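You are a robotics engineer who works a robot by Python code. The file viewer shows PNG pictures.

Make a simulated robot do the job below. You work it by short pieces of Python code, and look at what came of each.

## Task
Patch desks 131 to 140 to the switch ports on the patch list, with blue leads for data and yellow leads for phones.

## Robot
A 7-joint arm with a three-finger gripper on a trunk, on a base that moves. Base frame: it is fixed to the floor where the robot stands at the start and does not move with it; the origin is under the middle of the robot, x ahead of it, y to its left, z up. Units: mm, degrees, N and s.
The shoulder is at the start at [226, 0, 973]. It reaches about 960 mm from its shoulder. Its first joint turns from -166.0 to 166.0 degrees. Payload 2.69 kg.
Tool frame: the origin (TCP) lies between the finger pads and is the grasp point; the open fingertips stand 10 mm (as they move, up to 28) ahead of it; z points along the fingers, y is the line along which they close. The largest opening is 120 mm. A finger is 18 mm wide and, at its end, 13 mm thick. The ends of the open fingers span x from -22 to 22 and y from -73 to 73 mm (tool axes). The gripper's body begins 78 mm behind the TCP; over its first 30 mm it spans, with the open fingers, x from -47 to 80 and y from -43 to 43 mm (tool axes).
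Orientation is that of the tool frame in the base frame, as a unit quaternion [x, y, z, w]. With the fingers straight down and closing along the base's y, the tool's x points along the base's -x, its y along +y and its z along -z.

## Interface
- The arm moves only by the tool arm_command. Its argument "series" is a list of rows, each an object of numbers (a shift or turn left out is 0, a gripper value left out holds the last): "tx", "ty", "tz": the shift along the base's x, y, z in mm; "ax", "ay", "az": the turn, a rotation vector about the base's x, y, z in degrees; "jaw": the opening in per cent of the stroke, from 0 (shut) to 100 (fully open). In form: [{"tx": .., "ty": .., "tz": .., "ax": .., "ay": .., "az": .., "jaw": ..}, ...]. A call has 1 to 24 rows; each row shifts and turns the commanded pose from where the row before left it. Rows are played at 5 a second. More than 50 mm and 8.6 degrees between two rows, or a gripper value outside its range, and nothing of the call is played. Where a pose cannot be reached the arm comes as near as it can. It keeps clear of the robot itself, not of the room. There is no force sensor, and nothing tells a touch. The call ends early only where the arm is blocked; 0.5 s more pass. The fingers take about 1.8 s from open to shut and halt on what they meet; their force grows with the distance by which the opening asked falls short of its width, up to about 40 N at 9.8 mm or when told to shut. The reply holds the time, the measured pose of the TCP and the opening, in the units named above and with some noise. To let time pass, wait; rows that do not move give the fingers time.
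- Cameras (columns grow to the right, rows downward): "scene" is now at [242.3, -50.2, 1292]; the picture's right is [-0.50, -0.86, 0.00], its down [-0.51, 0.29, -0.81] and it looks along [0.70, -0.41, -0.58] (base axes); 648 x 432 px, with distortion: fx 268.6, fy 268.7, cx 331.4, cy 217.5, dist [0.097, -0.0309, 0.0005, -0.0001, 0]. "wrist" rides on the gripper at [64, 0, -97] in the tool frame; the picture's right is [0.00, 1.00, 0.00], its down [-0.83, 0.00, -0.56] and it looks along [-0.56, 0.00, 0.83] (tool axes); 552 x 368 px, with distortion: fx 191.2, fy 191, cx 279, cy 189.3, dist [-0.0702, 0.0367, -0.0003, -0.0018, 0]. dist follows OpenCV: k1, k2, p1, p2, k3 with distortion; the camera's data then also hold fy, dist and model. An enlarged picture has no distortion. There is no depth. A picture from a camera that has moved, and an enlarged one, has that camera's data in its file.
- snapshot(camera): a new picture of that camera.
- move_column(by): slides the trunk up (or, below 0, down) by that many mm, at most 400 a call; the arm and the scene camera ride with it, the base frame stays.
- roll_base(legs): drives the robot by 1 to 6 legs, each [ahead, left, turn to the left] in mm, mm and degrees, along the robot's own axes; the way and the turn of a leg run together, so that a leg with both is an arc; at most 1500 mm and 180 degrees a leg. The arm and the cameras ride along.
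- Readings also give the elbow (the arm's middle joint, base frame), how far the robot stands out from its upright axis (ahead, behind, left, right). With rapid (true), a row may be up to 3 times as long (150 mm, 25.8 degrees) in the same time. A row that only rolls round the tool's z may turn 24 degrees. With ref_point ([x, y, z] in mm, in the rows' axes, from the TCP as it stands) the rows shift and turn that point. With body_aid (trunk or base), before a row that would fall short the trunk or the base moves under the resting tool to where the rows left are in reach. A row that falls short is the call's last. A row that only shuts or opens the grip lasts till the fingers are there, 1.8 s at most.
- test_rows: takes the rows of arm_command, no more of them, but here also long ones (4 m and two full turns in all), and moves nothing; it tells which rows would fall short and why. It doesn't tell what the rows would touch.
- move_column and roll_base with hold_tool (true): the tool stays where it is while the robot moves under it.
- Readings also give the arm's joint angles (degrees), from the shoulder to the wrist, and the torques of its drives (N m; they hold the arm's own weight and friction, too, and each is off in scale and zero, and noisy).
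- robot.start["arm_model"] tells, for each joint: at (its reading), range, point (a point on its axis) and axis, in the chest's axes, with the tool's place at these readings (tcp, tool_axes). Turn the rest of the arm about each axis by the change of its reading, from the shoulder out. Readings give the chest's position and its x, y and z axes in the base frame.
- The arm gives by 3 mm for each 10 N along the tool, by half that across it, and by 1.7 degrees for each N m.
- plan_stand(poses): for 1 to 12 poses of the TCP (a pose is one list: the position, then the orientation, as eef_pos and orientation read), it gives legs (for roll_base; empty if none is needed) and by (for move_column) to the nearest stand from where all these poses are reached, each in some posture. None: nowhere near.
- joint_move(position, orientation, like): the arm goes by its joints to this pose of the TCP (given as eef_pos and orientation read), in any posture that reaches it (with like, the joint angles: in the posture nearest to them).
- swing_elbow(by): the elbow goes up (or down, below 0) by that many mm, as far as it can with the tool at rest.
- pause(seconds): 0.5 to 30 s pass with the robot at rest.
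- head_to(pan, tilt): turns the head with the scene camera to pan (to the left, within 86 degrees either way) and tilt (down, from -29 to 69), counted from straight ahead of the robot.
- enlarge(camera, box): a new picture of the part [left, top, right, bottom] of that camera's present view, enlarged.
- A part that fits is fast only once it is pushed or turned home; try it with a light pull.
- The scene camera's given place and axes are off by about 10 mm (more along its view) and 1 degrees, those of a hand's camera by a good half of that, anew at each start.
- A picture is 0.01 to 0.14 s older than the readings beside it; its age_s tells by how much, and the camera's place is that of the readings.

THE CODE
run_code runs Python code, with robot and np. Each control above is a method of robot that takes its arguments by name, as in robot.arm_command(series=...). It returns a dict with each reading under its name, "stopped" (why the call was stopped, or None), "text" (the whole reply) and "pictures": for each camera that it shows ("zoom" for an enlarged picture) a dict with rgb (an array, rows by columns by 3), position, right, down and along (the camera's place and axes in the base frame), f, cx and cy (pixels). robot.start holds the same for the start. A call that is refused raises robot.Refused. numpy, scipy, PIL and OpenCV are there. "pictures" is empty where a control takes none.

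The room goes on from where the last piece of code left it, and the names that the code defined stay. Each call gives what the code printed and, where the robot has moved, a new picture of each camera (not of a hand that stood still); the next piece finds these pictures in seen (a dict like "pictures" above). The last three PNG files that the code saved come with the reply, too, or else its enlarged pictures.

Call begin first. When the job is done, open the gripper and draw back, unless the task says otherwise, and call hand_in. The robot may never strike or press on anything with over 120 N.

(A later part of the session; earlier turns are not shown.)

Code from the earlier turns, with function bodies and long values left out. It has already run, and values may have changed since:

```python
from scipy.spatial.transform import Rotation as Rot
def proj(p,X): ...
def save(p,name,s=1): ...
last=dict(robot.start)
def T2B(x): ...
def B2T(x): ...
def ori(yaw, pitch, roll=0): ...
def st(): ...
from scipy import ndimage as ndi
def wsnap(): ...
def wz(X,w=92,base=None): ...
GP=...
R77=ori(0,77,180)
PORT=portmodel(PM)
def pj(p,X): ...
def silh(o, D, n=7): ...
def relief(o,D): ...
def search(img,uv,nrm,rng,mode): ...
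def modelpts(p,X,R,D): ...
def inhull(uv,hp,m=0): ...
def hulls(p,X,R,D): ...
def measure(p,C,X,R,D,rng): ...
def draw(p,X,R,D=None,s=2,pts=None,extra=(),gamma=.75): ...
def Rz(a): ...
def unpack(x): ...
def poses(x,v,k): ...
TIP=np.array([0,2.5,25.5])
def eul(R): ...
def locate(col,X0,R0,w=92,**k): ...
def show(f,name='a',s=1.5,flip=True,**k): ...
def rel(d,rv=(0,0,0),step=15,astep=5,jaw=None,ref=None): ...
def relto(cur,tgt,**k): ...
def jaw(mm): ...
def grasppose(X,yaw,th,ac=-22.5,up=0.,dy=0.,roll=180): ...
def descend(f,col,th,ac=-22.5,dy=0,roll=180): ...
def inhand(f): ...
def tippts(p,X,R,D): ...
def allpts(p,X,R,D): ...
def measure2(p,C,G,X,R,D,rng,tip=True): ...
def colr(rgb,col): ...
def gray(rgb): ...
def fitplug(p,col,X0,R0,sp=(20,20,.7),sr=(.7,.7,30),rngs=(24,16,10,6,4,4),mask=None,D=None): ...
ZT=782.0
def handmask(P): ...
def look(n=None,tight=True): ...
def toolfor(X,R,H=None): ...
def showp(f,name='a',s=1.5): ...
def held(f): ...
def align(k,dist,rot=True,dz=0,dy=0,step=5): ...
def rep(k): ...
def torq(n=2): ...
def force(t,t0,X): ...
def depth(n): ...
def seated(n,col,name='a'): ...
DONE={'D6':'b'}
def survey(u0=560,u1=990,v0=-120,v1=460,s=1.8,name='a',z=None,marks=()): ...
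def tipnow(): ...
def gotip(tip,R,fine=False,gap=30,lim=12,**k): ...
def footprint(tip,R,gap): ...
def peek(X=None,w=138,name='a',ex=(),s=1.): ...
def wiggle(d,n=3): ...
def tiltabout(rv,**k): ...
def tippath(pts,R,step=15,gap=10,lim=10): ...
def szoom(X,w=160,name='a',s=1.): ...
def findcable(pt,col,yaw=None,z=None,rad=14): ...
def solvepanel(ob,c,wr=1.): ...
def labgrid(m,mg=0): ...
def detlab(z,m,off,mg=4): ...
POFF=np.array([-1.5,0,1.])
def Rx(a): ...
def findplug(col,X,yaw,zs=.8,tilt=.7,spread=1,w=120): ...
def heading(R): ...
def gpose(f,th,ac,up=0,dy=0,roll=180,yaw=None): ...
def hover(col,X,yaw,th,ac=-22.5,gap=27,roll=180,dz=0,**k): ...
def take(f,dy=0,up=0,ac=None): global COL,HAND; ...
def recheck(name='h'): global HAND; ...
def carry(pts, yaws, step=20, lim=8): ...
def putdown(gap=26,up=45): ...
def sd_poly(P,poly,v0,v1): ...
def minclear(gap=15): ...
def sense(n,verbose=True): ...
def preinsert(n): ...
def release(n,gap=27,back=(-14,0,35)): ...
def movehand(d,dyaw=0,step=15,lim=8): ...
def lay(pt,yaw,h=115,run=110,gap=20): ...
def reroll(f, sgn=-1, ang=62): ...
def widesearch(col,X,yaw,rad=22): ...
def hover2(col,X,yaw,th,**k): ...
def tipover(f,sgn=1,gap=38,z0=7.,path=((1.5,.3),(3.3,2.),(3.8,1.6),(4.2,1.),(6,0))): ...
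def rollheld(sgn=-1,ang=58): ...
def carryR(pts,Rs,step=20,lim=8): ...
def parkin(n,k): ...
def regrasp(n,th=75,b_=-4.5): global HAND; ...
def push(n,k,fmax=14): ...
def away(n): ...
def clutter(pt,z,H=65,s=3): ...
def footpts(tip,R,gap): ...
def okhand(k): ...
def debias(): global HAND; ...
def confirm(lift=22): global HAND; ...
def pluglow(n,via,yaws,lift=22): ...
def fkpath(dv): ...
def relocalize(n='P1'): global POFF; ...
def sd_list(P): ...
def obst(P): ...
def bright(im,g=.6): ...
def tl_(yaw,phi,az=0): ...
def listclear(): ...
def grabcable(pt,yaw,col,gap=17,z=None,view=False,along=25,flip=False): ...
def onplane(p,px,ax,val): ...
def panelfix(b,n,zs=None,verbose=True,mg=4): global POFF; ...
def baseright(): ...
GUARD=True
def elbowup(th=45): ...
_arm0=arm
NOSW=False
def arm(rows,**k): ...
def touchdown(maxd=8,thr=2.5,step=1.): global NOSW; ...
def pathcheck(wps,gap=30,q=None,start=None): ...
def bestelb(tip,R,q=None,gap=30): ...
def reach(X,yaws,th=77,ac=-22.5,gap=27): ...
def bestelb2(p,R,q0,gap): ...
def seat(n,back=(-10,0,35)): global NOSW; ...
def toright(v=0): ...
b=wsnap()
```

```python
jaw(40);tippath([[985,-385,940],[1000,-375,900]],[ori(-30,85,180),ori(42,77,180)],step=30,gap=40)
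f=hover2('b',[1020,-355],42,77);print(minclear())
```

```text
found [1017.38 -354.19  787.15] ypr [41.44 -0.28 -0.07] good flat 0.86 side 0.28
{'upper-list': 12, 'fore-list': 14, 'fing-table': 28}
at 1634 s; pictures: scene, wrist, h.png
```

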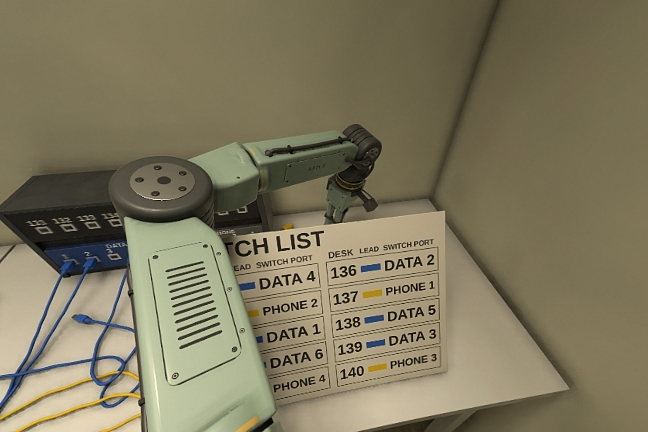

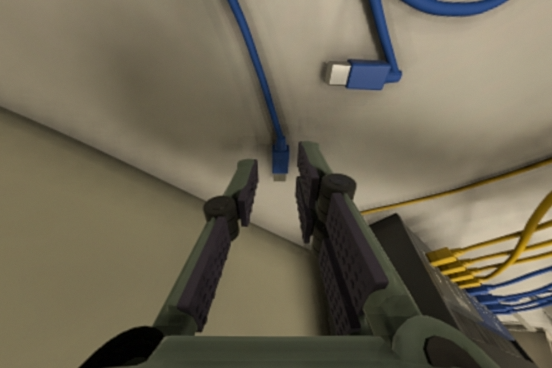

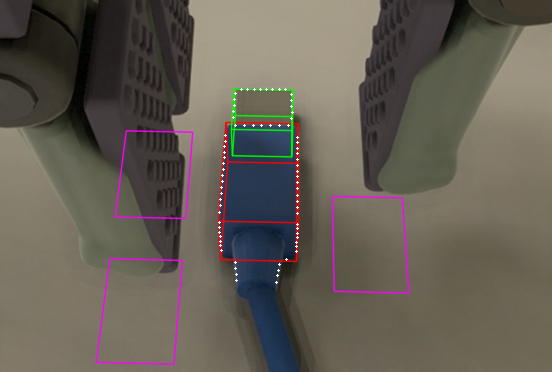

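```python
def rcost(x): return 1.1*max(0,-x.get('tz',0))+.35*np.hypot(x.get('tx',0),x.get('ty',0))+1.2*np.hypot(x.get('ax',0),x.get('ay',0))+4
def arm(rows,**k):
    if not GUARD or NOSW or 'ref_point' in k: return _arm0(rows,**k)
    rows=[dict(x) for x in rows];r=None
    while rows:
        c=elbowup(75);bud=max(c-28,13);ch=[];s=0
        if rcost(rows[0])>bud:
            x=rows.pop(0);m=int(np.ceil(rcost(x)/bud))+1;rows=[{a:(b if a=='jaw' else b/m) for a,b in x.items()} for _ in range(m)]+rows
        while rows and len(ch)<24 and (not ch or s+rcost(rows[0])<=bud): s+=rcost(rows[0]);ch.append(rows.pop(0))
        if c<10 and sum(x.get('tz',0) for x in ch)<0: raise RuntimeError('too near the list %d'%c)
        r=_arm0(ch,**k)
        if r.get('stopped'): break
    return r
print(elbowup(75));f=hover2('b',f['X'][:2],41.4,77)
ok=take(f);print(ok,minclear())
if ok and confirm(22):
    carry([[1005,-345,900],[945,-260,935],[935,-100,935],[935,20,925]],[42,65,65,45],step=18);st();print(minclear())
    b=wsnap();save(b['rgb'],'a',2)
```

```text
66
found [1015.97 -353.51  786.98] ypr [41.52 -0.22 -0.04] good flat 0.85 side 0.33
took: F [ 0.77 -0.   -1.18] good 0.76 hand [-22.55   1.76  30.29] gap 14.7
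True {'fing-table': -1}
in hand shift [ 0.26  0.01 -0.26] ypr [41.52 -0.74  0.08] good 0.33 med 0.37 gap 14.7
rot in hand [ 0.1   0.03 -0.16]
t 1654.1 pos [917.42  -2.61 951.2 ] z [ 0.15  0.15 -0.98] x [-0.69 -0.69 -0.21] gap 14.7 q [-75.7, 104.7, 80.7, 99.4, -94.4, -92.5, -70.0] elb [ 545.43   88.3  1131.3 ]
{'hand-list': 38, 'fing-panel': 33}
at 1654 s; pictures: scene, wrist, h.png, a.png
```

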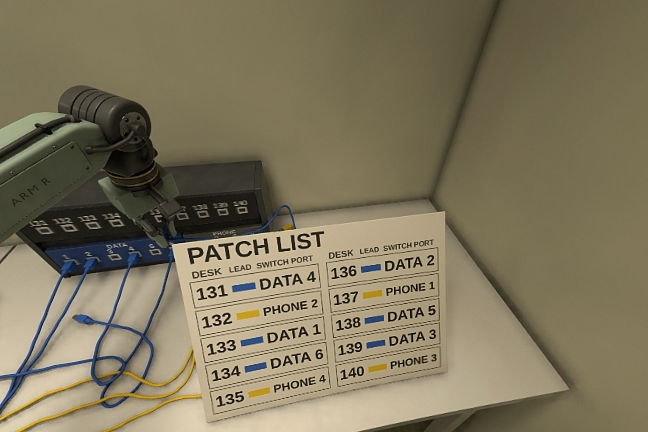

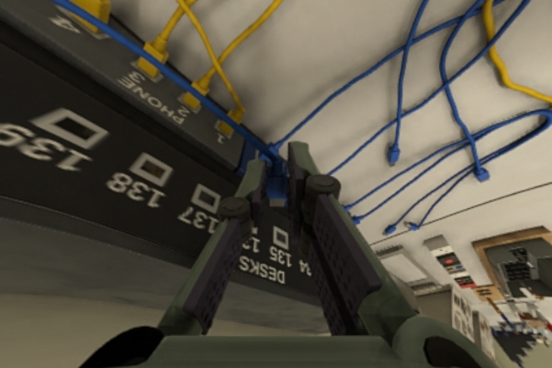

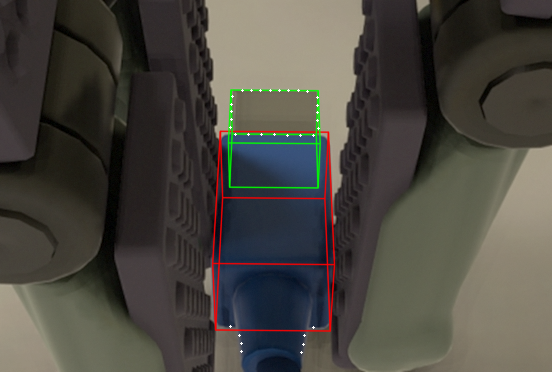

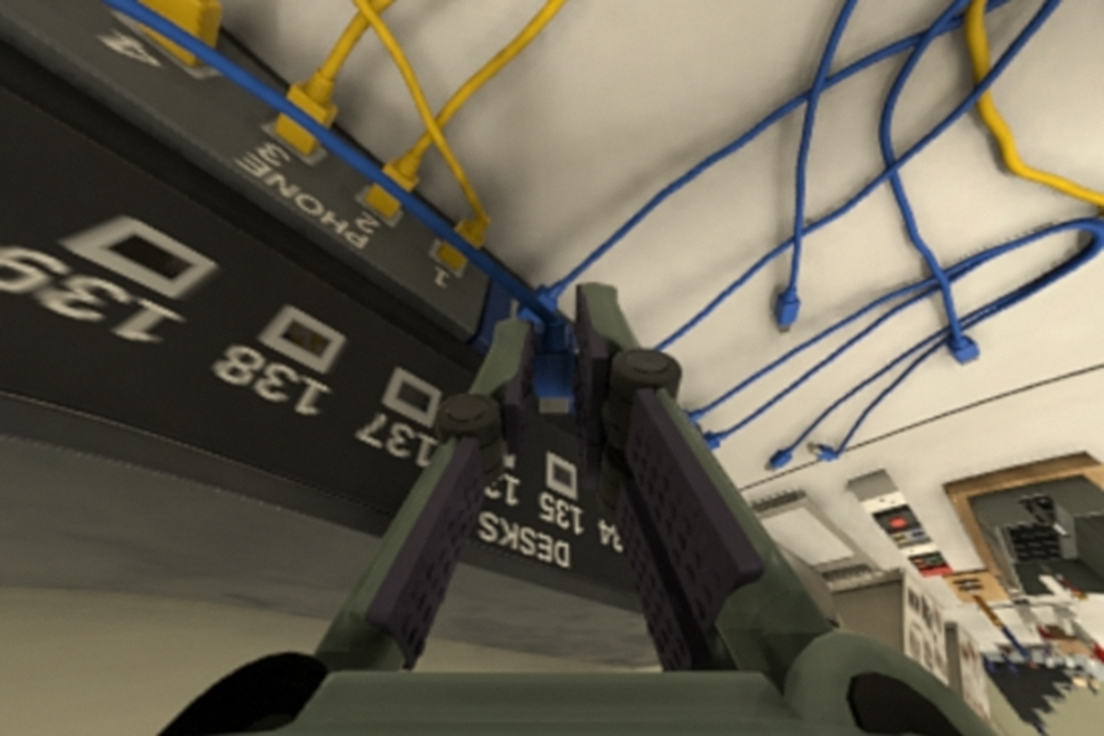

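```python
n='D5';carry([[925,80,900],[935,80,865],PORT[n]+[-27,0,22],PORT[n]+[-27,0,1]],[10,0,0,0],lim=3);print(minclear())
k=recheck();print(seat(n),DONE)
```

```text
{'wrist-panel': 39, 'hand-panel': 26, 'fing-panel': 27, 'fing-table': 44}
in hand shift [ 0.17 -0.09  0.06] ypr [-0.28 -0.41 -0.47] good 0.27 med 0.25 gap 14.7
rot in hand [-0.27 -0.62 -0.29]
D5 front-port [-28.19  -0.65   0.26] ypr [-0.07  0.21 -0.2 ]
D5 front-port [-16.89   0.23  -0.73] ypr [ 0.11 -0.44  0.14]
D5 front-port [-17.08  -0.7    0.32] ypr [ 0.01 -0.39  0.17]
{'wrist-panel': 30, 'hand-panel': 16, 'fing-panel': 16, 'fing-table': 43}
in [-6.94  0.54  0.65] F [ 3.34  0.78 -0.33]
home [-0.32  0.58  0.67] F [15.1   1.66 -1.75]
pull [-2.65 -0.11  0.55] [-0.38  0.57  0.56]
D5 seated: front-port [0.17 0.29 0.09] good 0.40
{'wrist-panel': 38, 'hand-panel': 16, 'fing-panel': 9}
True {'D6': 'b', 'P4': 'y', 'P3': 'y', 'D2': 'b', 'D1': 'b', 'D4': 'b', 'P2': 'y', 'P1': 'y', 'D5': 'b'}
at 1694 s; pictures: scene, wrist, h.png, p.png, s.png
```

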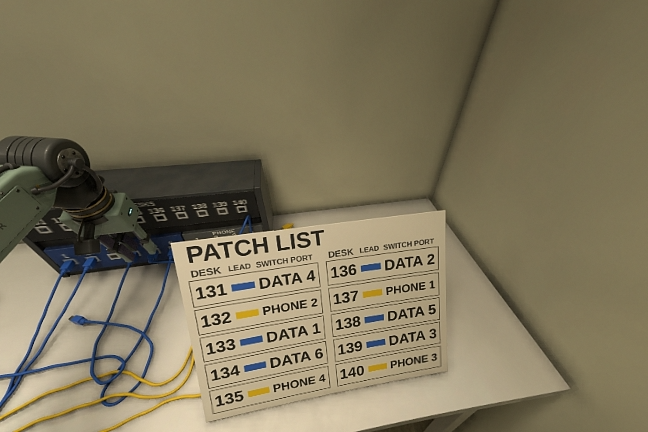

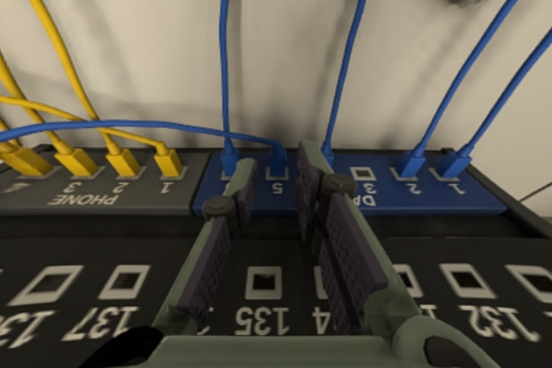

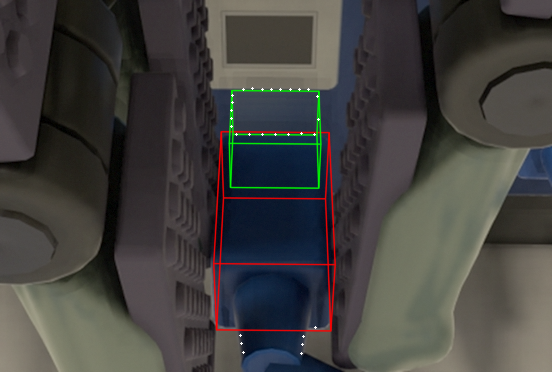

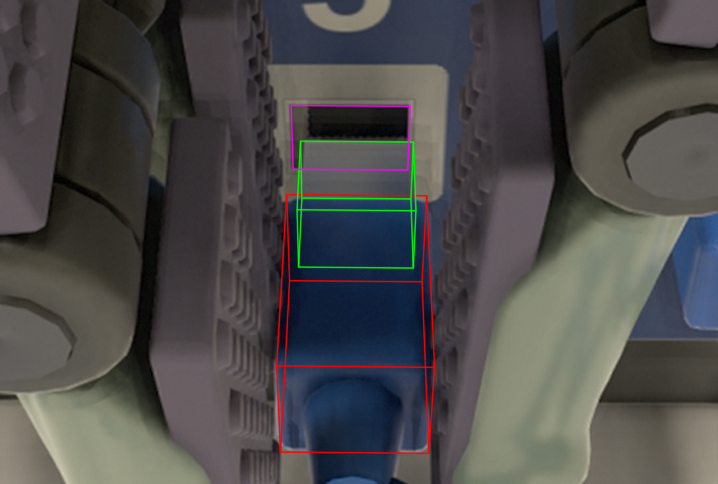

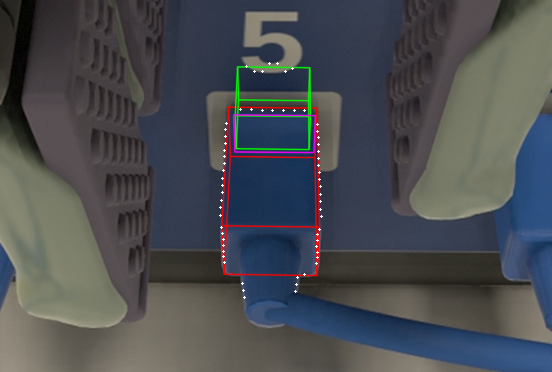

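```python
def toright(v=0,end=(950,-330,985)):
    tippath([[928,max(v,0),915],[915,max(v,10),1050],[925,-200,1075],list(end)],[R77,ori(-25,85,180),ori(-70,88,180),ori(-100,102,180)],step=30,gap=30,lim=6);jaw(120)
toright(74);print(minclear());p=survey(740,1110,-702,-120,s=1.8);save(p[0]['rgb'],'b',2)
```

```text
{}
at 1704 s; pictures: scene, wrist, a.png, b.png
```

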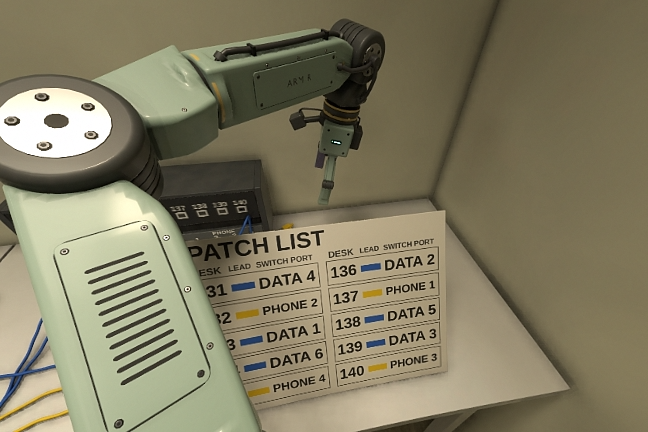

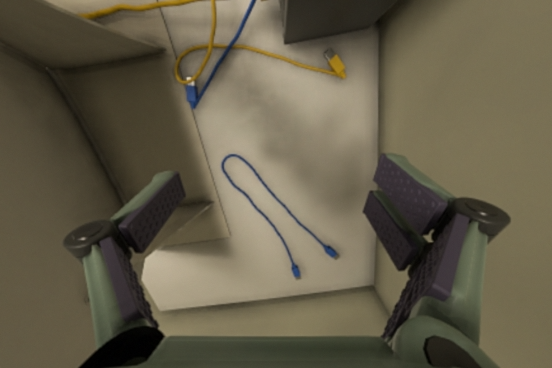

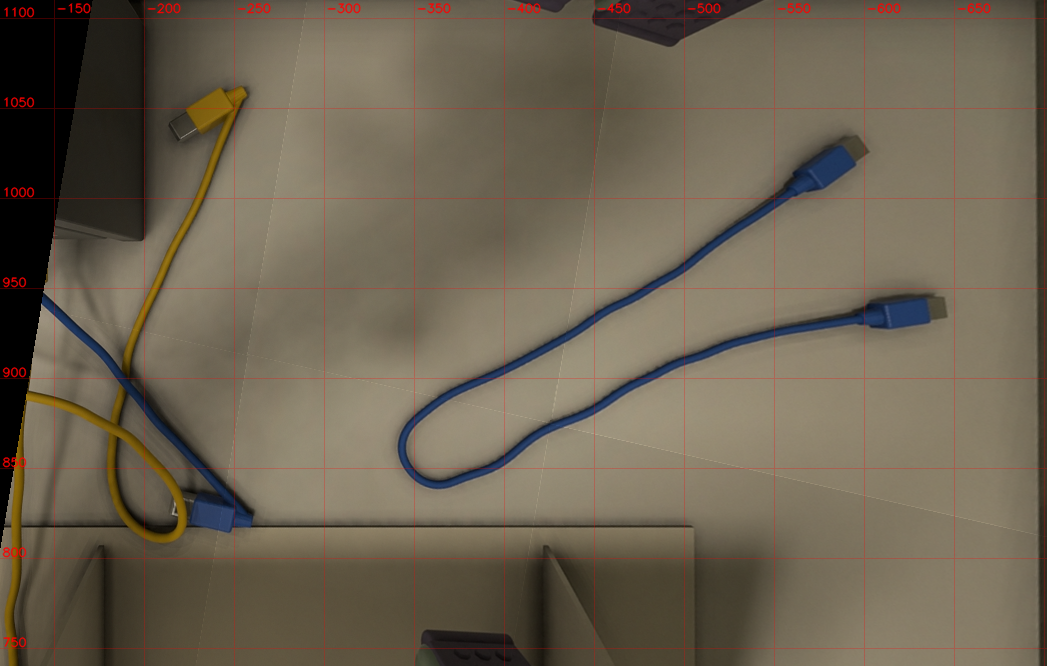

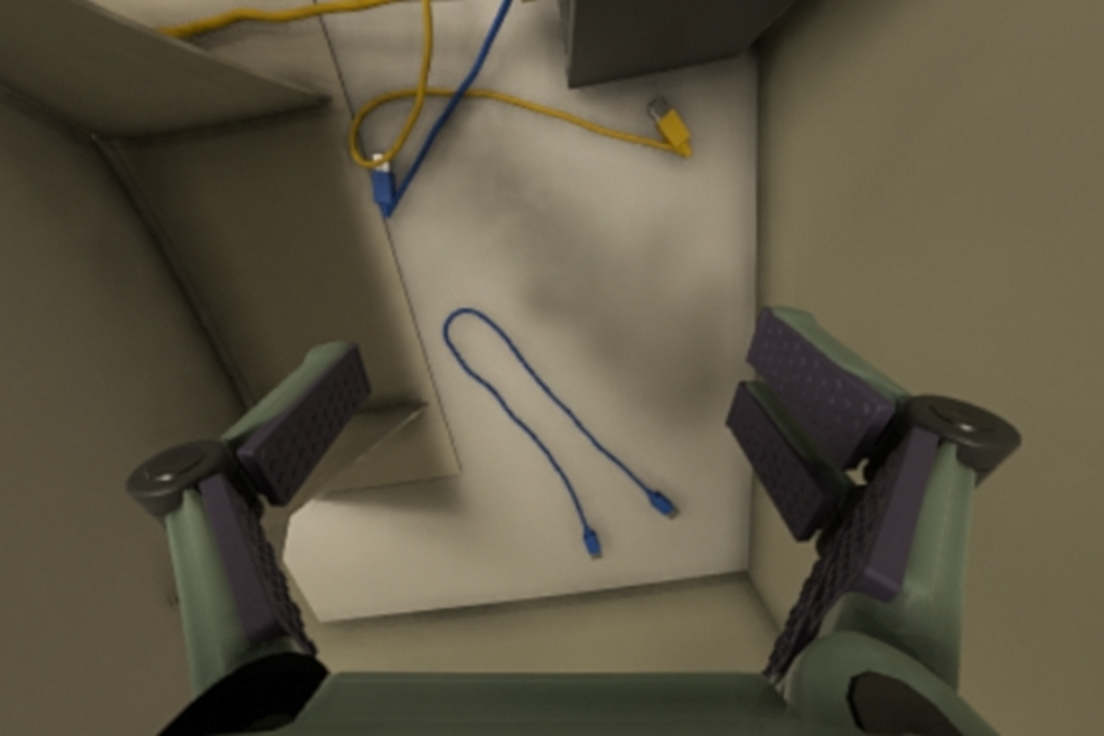

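```python
jaw(100);tippath([[940,-330,990],[900,-280,990]],[ori(0,90,180),ori(75,90,180)],step=30,gap=100);robot.pause(seconds=.7)
va=wsnap();za=wz([890,-170,820],230,base=va);save(za['rgb'][::-1,::-1],'a',1.8)
tippath([[990,-290,1000]],[ori(110,85,180)],step=30,gap=100);robot.pause(seconds=.7)
vb=wsnap(); zb=wz([890,-170,820],230,base=vb); save(zb['rgb'][::-1,::-1],'b',1.8); print(B2T(va['position']),B2T(vb['position']),minclear())
```

```text
[ 881.75 -342.64 1108.39] [1015.25 -360.77 1112.52] {}
at 1716 s; pictures: scene, wrist, a.png, b.png
```

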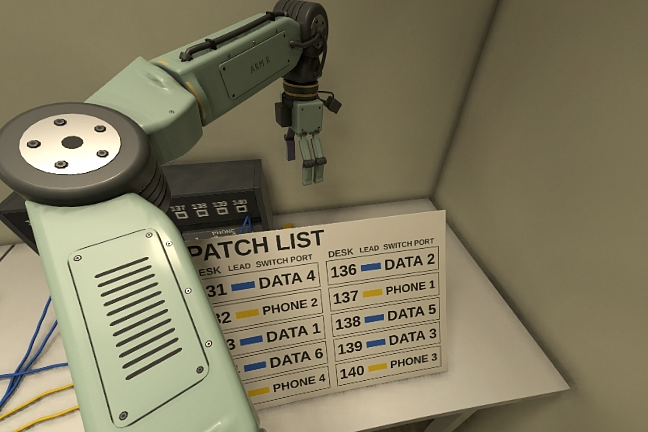

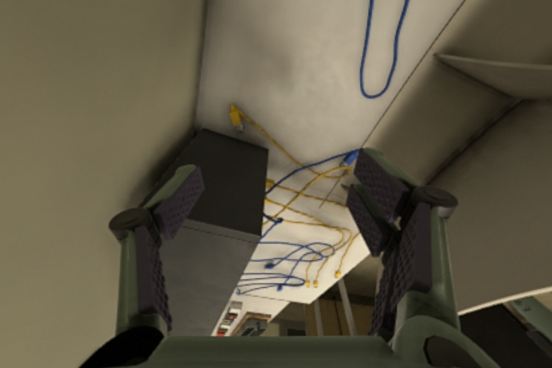

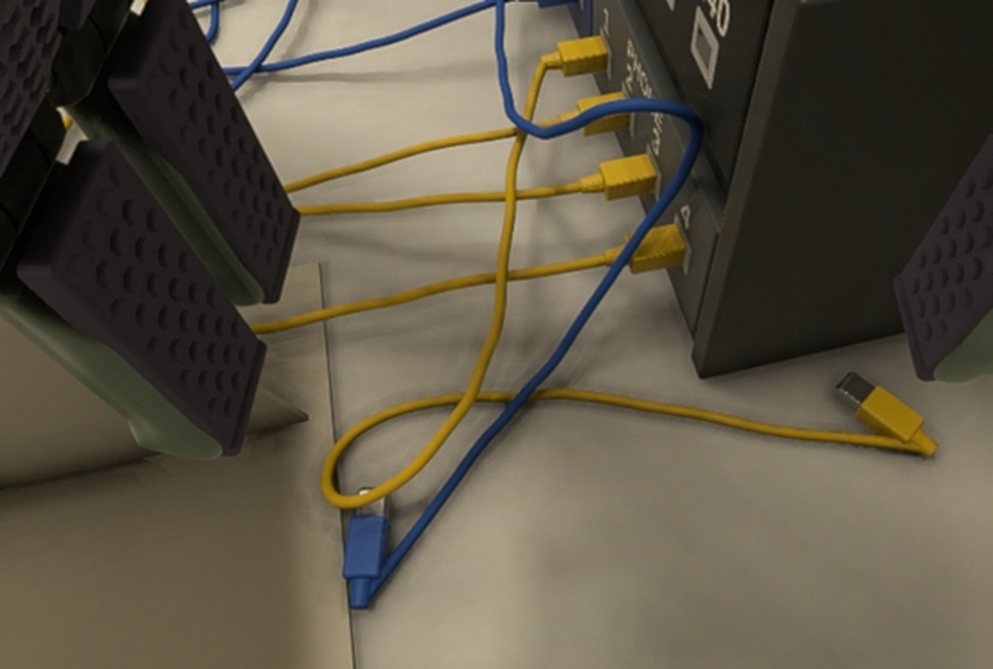

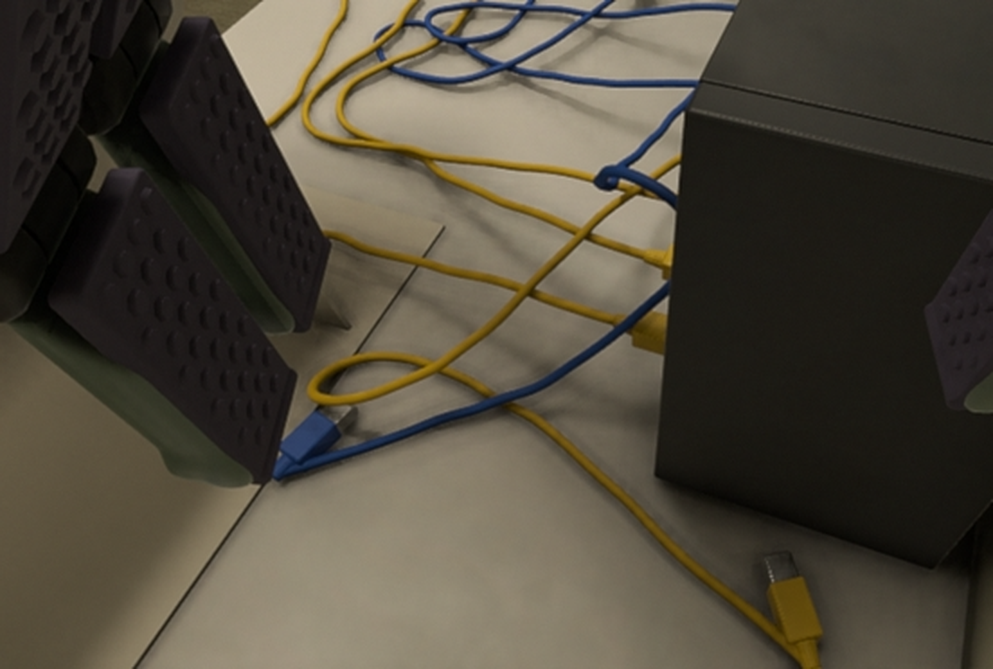

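```python
def tri_c(za,zb,px,col,zr=(780,960)):
    m=ndi.distance_transform_edt(colr(zb['rgb'],col)>.5);zs=np.arange(*zr,.5);P=np.array([onplane(za,px,2,z_) for z_ in zs]);c=proj(zb,T2B(P))
    s=ndi.map_coordinates(m,[c[:,1],c[:,0]],order=1,mode='constant');lab,nl=ndi.label(s>1)
    return [(P[lab==i].mean(0).round(),round(float(s[lab==i].max()),1)) for i in range(1,nl+1)]
fl=lambda x,y:(551-x/1.8,367-y/1.8)
for px in[(400,555),(450,487),(500,422),(550,365),(600,290),(650,215),(697,130),(540,131),(503,50)]: print(px,tri_c(za,zb,fl(*px),'b'))
for px in[(420,462),(466,402),(498,320),(510,200),(650,406),(800,432),(345,500)]: print('y',px,tri_c(za,zb,fl(*px),'y'))
```

```text
(400, 555) [(array([ 838., -253.,  813.]), 10.7)]
(450, 487) [(array([ 858., -224.,  792.]), 2.0)]
(500, 422) [(array([ 883., -203.,  794.]), 2.0)]
(550, 365) [(array([ 908., -186.,  803.]), 2.0)]
(600, 290) [(array([ 935., -168.,  824.]), 1.7)]
(650, 215) [(array([ 957., -158.,  857.]), 1.4)]
(697, 130) []
(540, 131) []
(503, 50) [(array([921., -32., 842.]), 1.3)]
y (420, 462) [(array([ 850., -223.,  820.]), 2.5), (array([ 855., -241.,  863.]), 2.8)]
y (466, 402) [(array([ 871., -207.,  828.]), 3.6), (array([ 873., -222.,  859.]), 2.0)]
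y (498, 320) [(array([ 890., -177.,  832.]), 2.2)]
y (510, 200) [(array([ 906., -121.,  836.]), 1.8)]
y (650, 406) [(array([ 918., -268.,  929.]), 2.2), (array([ 914., -276.,  949.]), 2.3)]
y (800, 432) []
y (345, 500) [(array([ 816., -220.,  792.]), 2.4)]
at 1716 s; pictures: none, as the robot has not moved
```

```python
def rolled(yaw,ang,pitch=90):
    # ang>0: wrist leans to the right of the heading
    return Rot.from_rotvec(Rz(yaw)@[ang,0,0],degrees=True).as_matrix()@ori(yaw,pitch,180)
R=rolled(39,12);c=np.array([875,-210,787.]);L=Rz(39)@[0,1,0];print(R[:,2],bestelb(c,R,gap=17))
jaw(17);s0=c-L*34
tippath([[930,-290,950],[s0[0],s0[1],880],[s0[0],s0[1],807]],[rolled(60,12),R,R],step=20,gap=17);print(minclear())
tippath([[c[0],c[1],807]],R,step=5,gap=17);robot.pause(seconds=.5);print(minclear());peek(w=170,name='a',s=1.5)
```

```text
[-0.13  0.16 -0.98] (21, array([ -44.,  124.,  118.,  107., -118.,  -70.,  -85.]), {'fore-list': 21, 'wrist-panel': 39, 'hand-panel': 37, 'fing-list': 25, 'fing-table': -1}, 0.0)
{'fore-list': 40, 'wrist-panel': 41, 'hand-panel': 37, 'fing-table': 19}
{'fore-list': 30, 'wrist-panel': 40, 'hand-panel': 38, 'fing-list': 35, 'fing-table': 18}
at 1736 s; pictures: scene, wrist, a.png
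```

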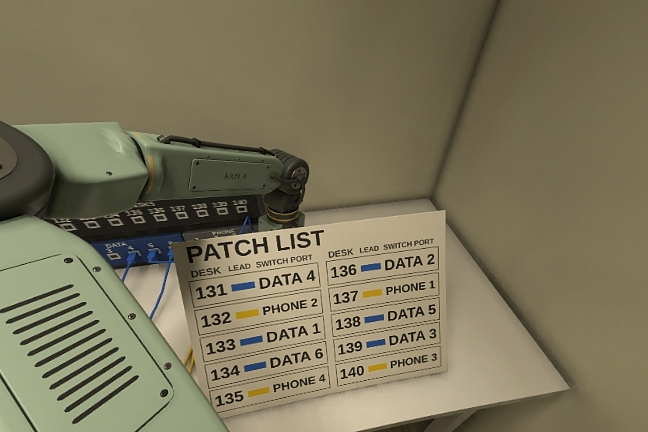

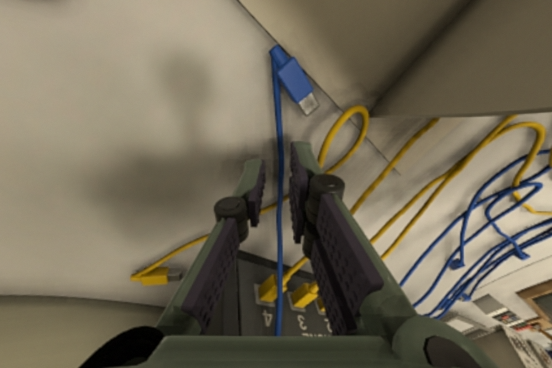

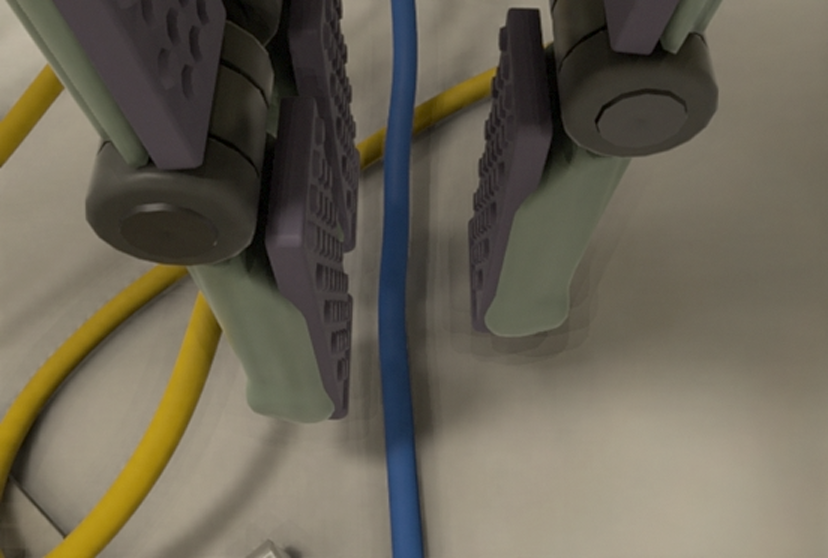

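```python
rel(R[:,2]*18.5,step=5);robot.pause(seconds=.5);print(minclear());jaw(0);robot.pause(seconds=.5);print(last['finger_gap']);rel([3,-6,18],step=6);robot.pause(seconds=.5);peek(w=200,name='a',s=1.5)
```

```text
{'fore-list': 20, 'wrist-panel': 41, 'hand-panel': 39, 'fing-list': 24, 'fing-table': 3}
0.0
at 1744 s; pictures: scene, wrist, a.png
```

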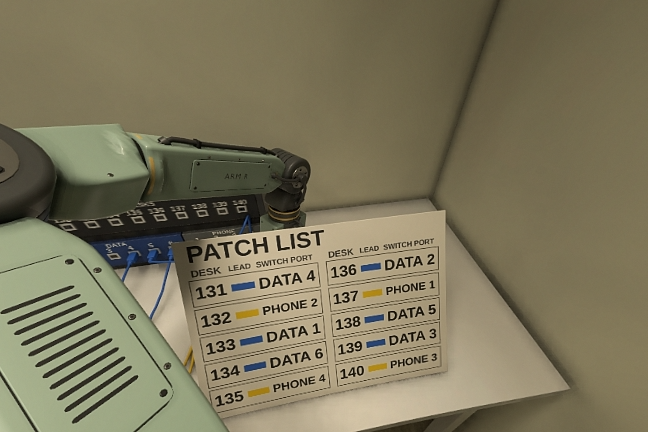

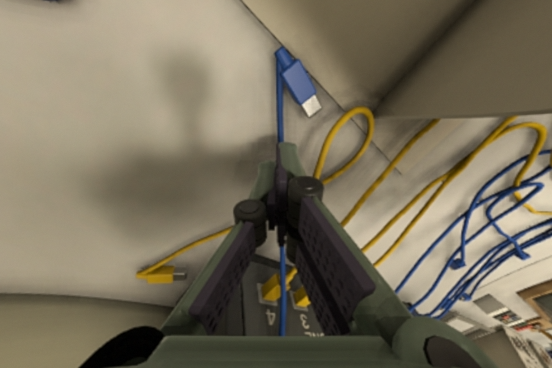

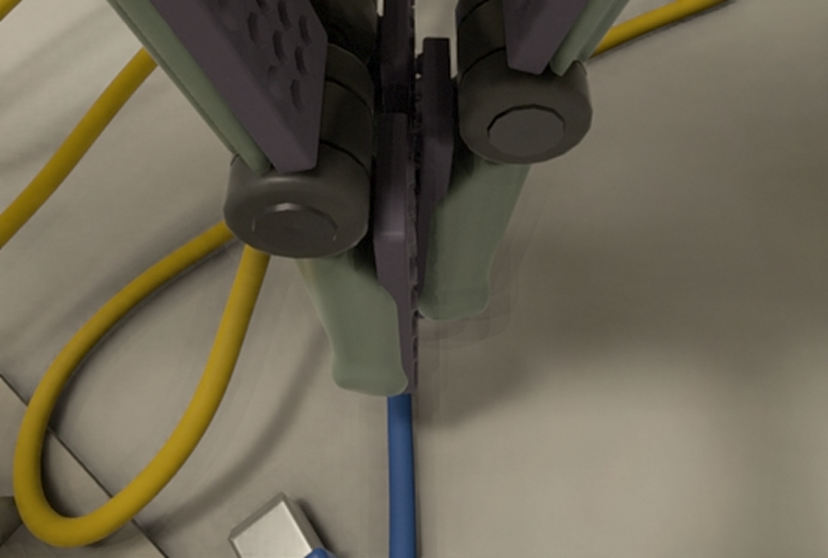

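```python
jaw(17);rel([-3,6,-18],step=6);robot.pause(seconds=.5);peek(w=120,name='b');touchdown(maxd=9,thr=3.);rel([0,0,.5]);jaw(0);robot.pause(seconds=.5);print(last['finger_gap'],minclear());rel([3,-6,18],step=6);robot.pause(seconds=.5);peek(w=200,name='a',s=1.5);print(last['finger_gap'])
```

```text
touch after 5.0 F [-0.29  0.7  -3.94] tip [ 871.87 -209.35  785.72]
3.4 {'fore-list': 18, 'wrist-panel': 37, 'hand-panel': 36, 'fing-list': 25, 'fing-table': -4}
3.8
at 1763 s; pictures: scene, wrist, b.png, a.png
```

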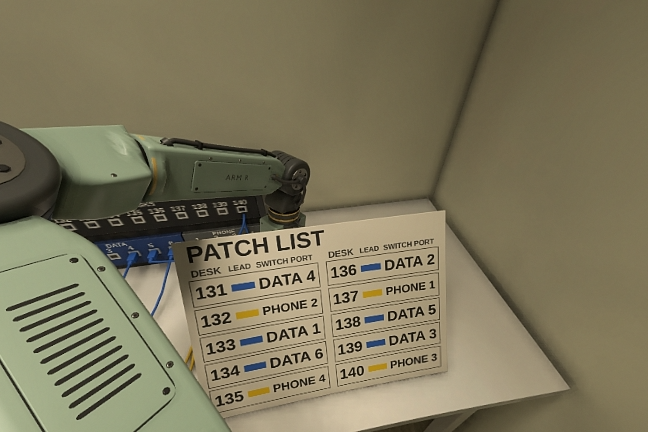

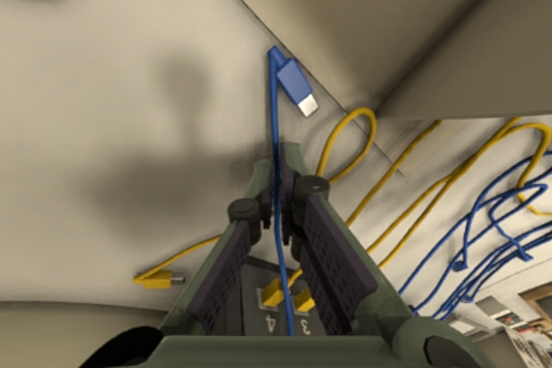

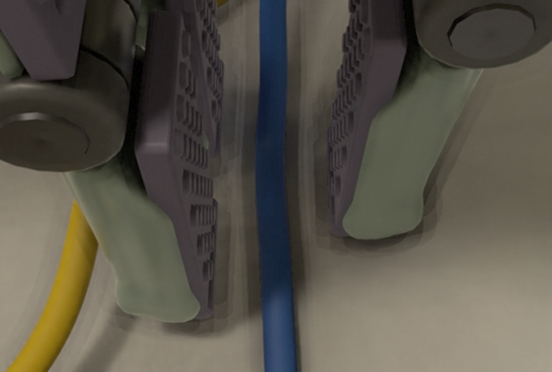

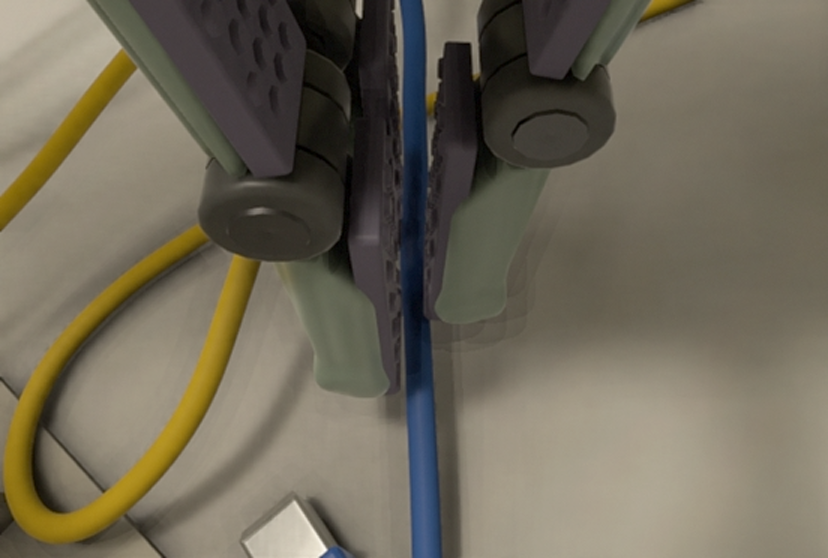

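```python
R2=ori(105,90,180)
tippath([[895,-235,870],[935,-290,880],[978,-355,868]],[rolled(45,8),rolled(80,3),R2],step=14);robot.pause(seconds=1.5);peek(tipnow()[0]+[15,-55,-40],w=200,name='b');print(last['finger_gap'])
tippath([[978,-355,845],[968,-322,815],[958,-288,ZT+4]],R2,step=10);robot.pause(seconds=.5);jaw(18);robot.pause(seconds=.5);rel([0,0,70])
tippath([[950,-340,990]],[ori(75,90,180)],step=30,gap=40);jaw(110);robot.pause(seconds=.5);p=survey(800,1110,-520,-80,s=2.2)
```

```text
3.4
at 1795 s; pictures: scene, wrist, b.png, a.png
```

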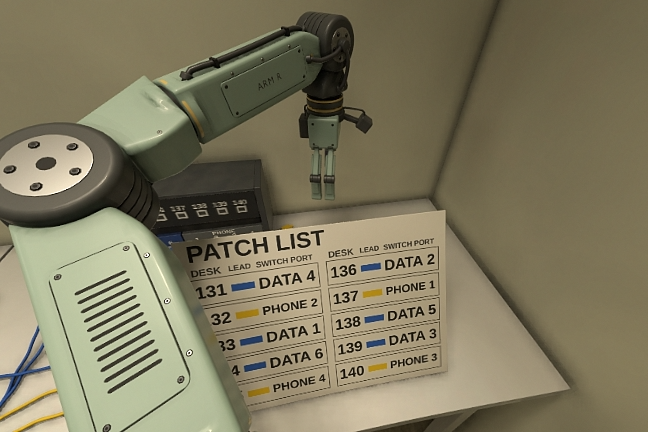

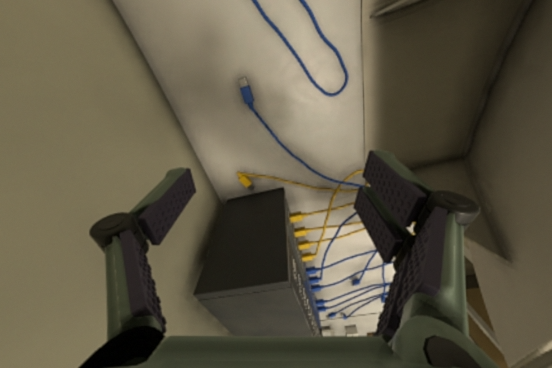

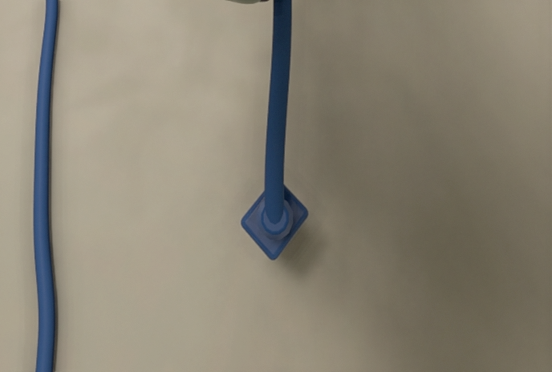

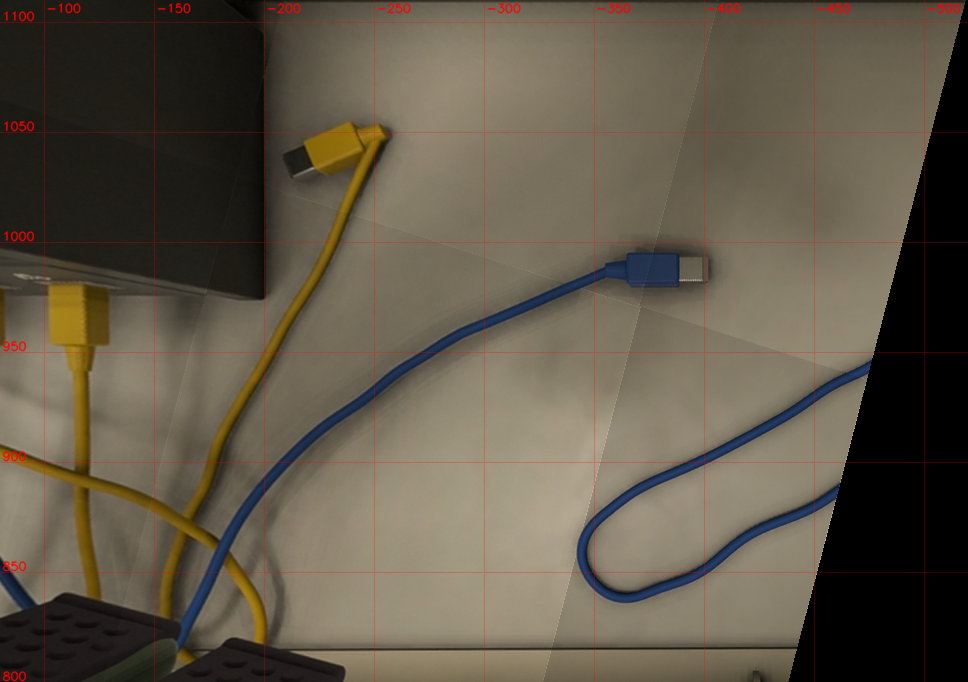

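```python
for yaw in(0,-8,-15):
  for a in(8,11,14):
    print(yaw,a,bestelb([1000,-228,ZT+4],rolled(yaw,a),gap=21)[::2])
print(GP.min(0),GP.max(0),POFF)
```

```text
0 8 (58, {'fore-panel': 38, 'wrist-panel': 11, 'hand-panel': 5, 'fing-panel': 6, 'fing-table': -1})
0 11 (57, {'wrist-panel': 20, 'hand-panel': 10, 'fing-panel': 6, 'fing-table': -2})
0 14 (58, {'wrist-panel': 29, 'hand-panel': 16, 'fing-panel': 7, 'fing-table': -4})
-8 8 (55, {'fore-panel': 38, 'wrist-panel': 11, 'hand-panel': 1, 'fing-panel': 3, 'fing-table': -1})
-8 11 (56, {'wrist-panel': 20, 'hand-panel': 7, 'fing-panel': 3, 'fing-table': -2})
-8 14 (55, {'wrist-panel': 28, 'hand-panel': 12, 'fing-panel': 4, 'fing-table': -4})
-15 8 (54, {'fore-panel': 37, 'wrist-panel': 10, 'hand-panel': -2, 'fing-panel': 1, 'fing-table': -1})
-15 11 (52, {'wrist-panel': 19, 'hand-panel': 4, 'fing-panel': 1, 'fing-table': -2})
-15 14 (52, {'wrist-panel': 27, 'hand-panel': 9, 'fing-panel': 2, 'fing-table': -4})
[ -49.5  -45.  -150. ] [ 92.  45. -80.] [-0.95 -0.94  1.31]
at 1795 s; pictures: none, as the robot has not moved
```

```python
R=rolled(0,11);jaw(21)
tippath([[990,-300,900],[1000,-262,ZT+40],[1000,-236,ZT+30]],[rolled(20,8),R,R],step=15,gap=21,lim=6);robot.pause(seconds=.7);print(minclear())
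c,a,tl=findcable(np.array([1000,-230.]),'y',-20,ZT+3);print(c,a,tl[0]+tl[1]@TIP)
peek(w=170,name='a',s=1.5,ex=footprint(np.array([1000,-229,ZT+3]),R,21))
```

```text
{'wrist-panel': 27, 'hand-panel': 18, 'fing-panel': 17, 'fing-table': 25}
[1001.44 -227.3 ] -22.925509979792935 [ 996.95 -235.62  811.16]
at 1809 s; pictures: scene, wrist, a.png
```

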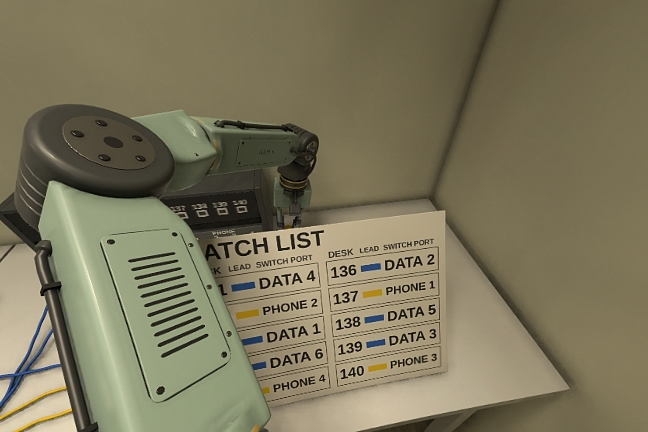

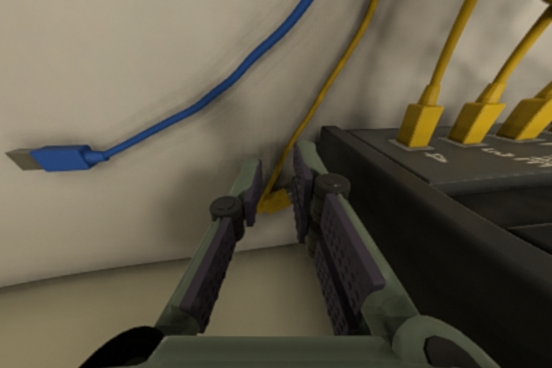

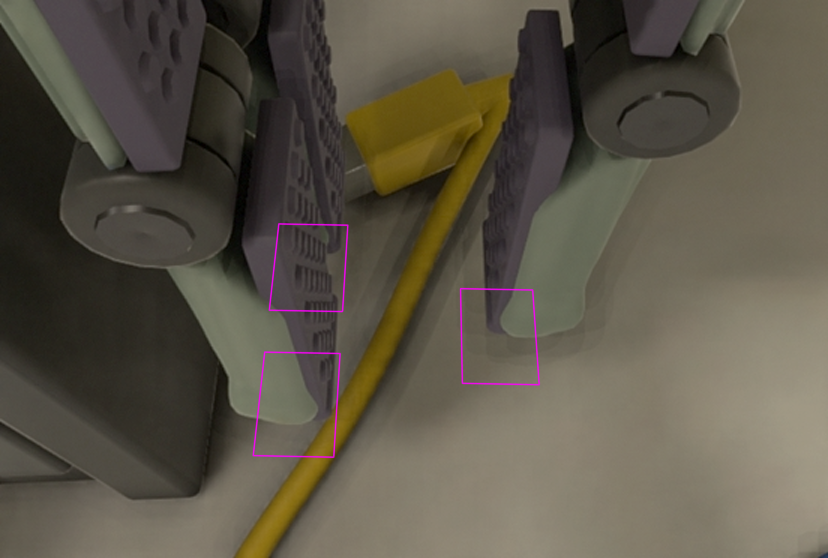

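```python
R2=rolled(-4,11);relto(tl,(np.array([1004,-228.5,ZT+7])-R2@TIP,R2),step=6);robot.pause(seconds=.5);print(minclear());peek(w=130,name='b')
touchdown(maxd=9,thr=3.);rel([0,0,.3]);jaw(11);touchdown(maxd=3,thr=2.5);rel([0,0,.3]);jaw(0);robot.pause(seconds=.5);print(last['finger_gap'],minclear());rel([0,-15,15],step=6);robot.pause(seconds=.5);peek(w=200,name='a',s=1.2);print(last['finger_gap'])
```

```text
{'wrist-panel': 19, 'hand-panel': 8, 'fing-panel': 8, 'fing-table': 1}
touch after 6.0 F [-0.58 -0.27 -4.9 ] tip [1006.93 -230.37  785.13]
touch after 2.0 F [ 0.13  0.74 -3.54] tip [1005.26 -228.85  784.04]
1.9 {'fore-panel': 45, 'wrist-panel': 19, 'hand-panel': 7, 'fing-panel': 6, 'fing-table': -2}
1.7
at 1829 s; pictures: scene, wrist, b.png, a.png
```

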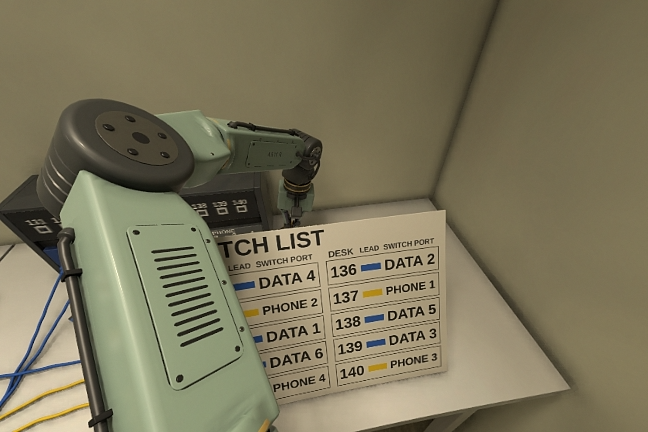

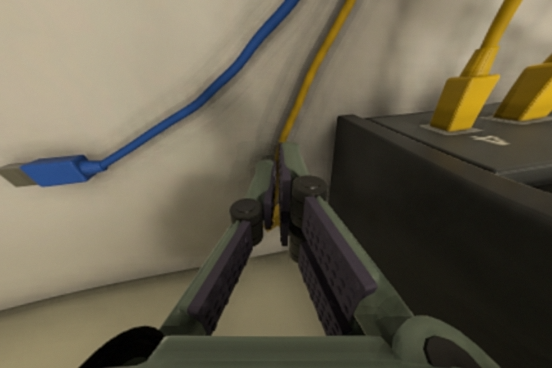

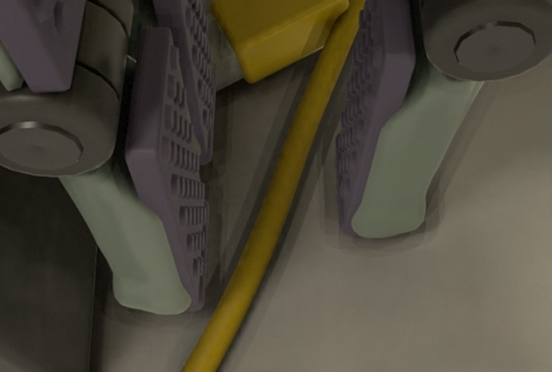

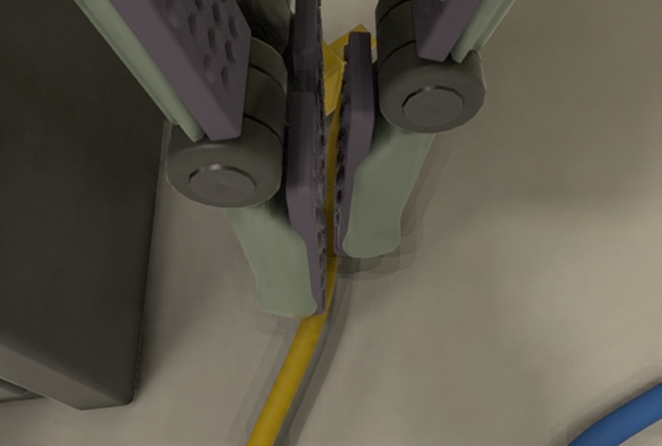

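```python
R2=ori(-80,90,180)
tippath([[1008,-265,830],[1018,-300,858],[1036,-368,858]],[rolled(-10,8),rolled(-35,3),R2],step=10,lim=6);robot.pause(seconds=1.2);print(last['finger_gap']);peek(tipnow()[0]+[8,-45,-35],w=160,name='b')
tippath([[1037,-372,840],[1033,-343,812],[1028,-315,ZT+4]],R2,step=9,lim=6);robot.pause(seconds=.5);jaw(18);robot.pause(seconds=.5);rel([0,-15,70])
tippath([[1000,-360,920],[950,-360,990]],[ori(-60,90,180),ori(75,90,180)],step=30,gap=40);jaw(110);robot.pause(seconds=.5);p=survey(800,1110,-520,-80,s=2.2)
```

```text
0.1
at 1860 s; pictures: scene, wrist, b.png, a.png
```

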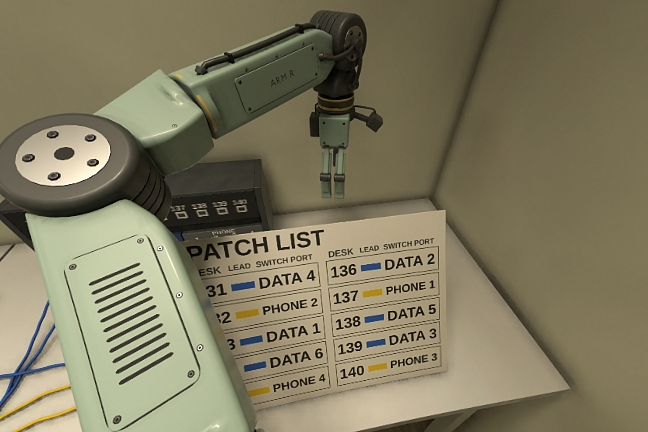

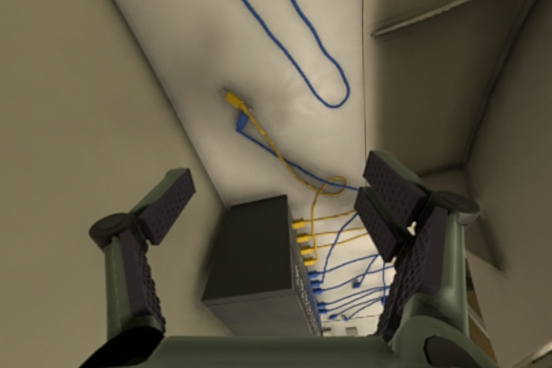

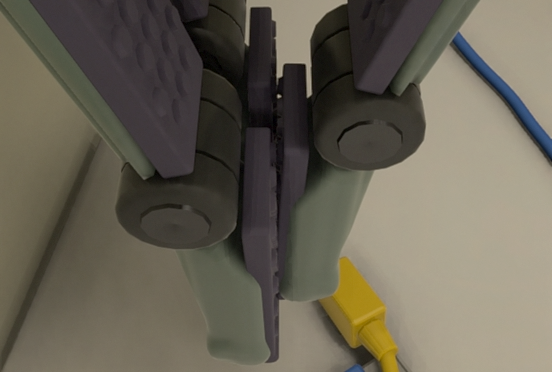

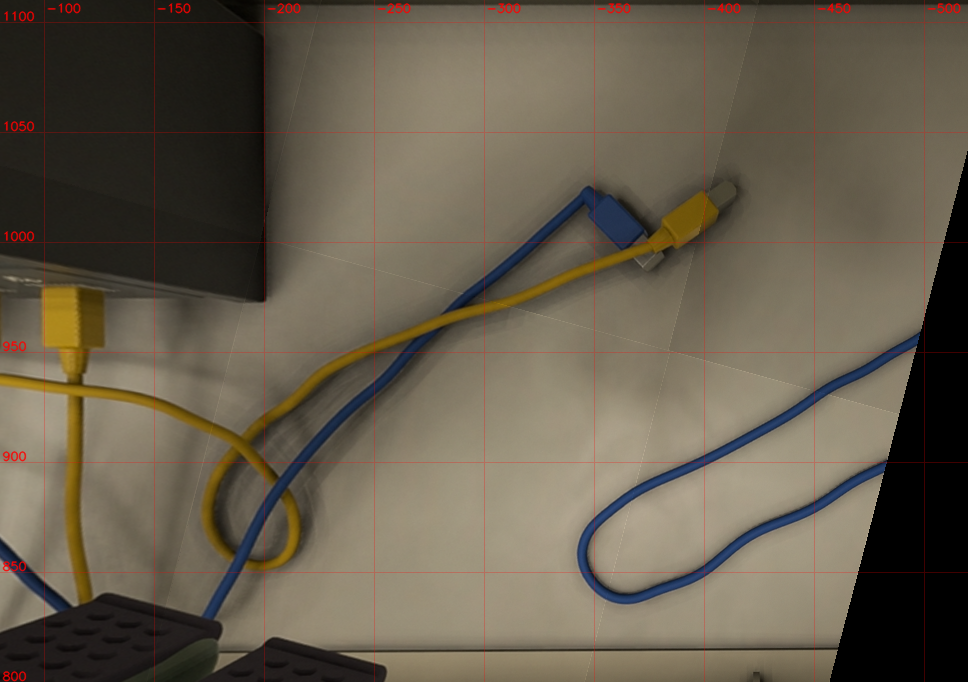

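```python
jaw(40);tippath([[970,-480,960],[1000,-560,900]],[ori(0,85,180),ori(-57,77,180)],step=30,gap=40)
f=hover2('b',[1025,-590],-57,77);print(minclear())
```

```text
found [1021.29 -586.62  787.13] ypr [-54.26  -0.32   0.01] good flat 0.84 side 0.31
{'fing-table': 33}
at 1878 s; pictures: scene, wrist, h.png
```

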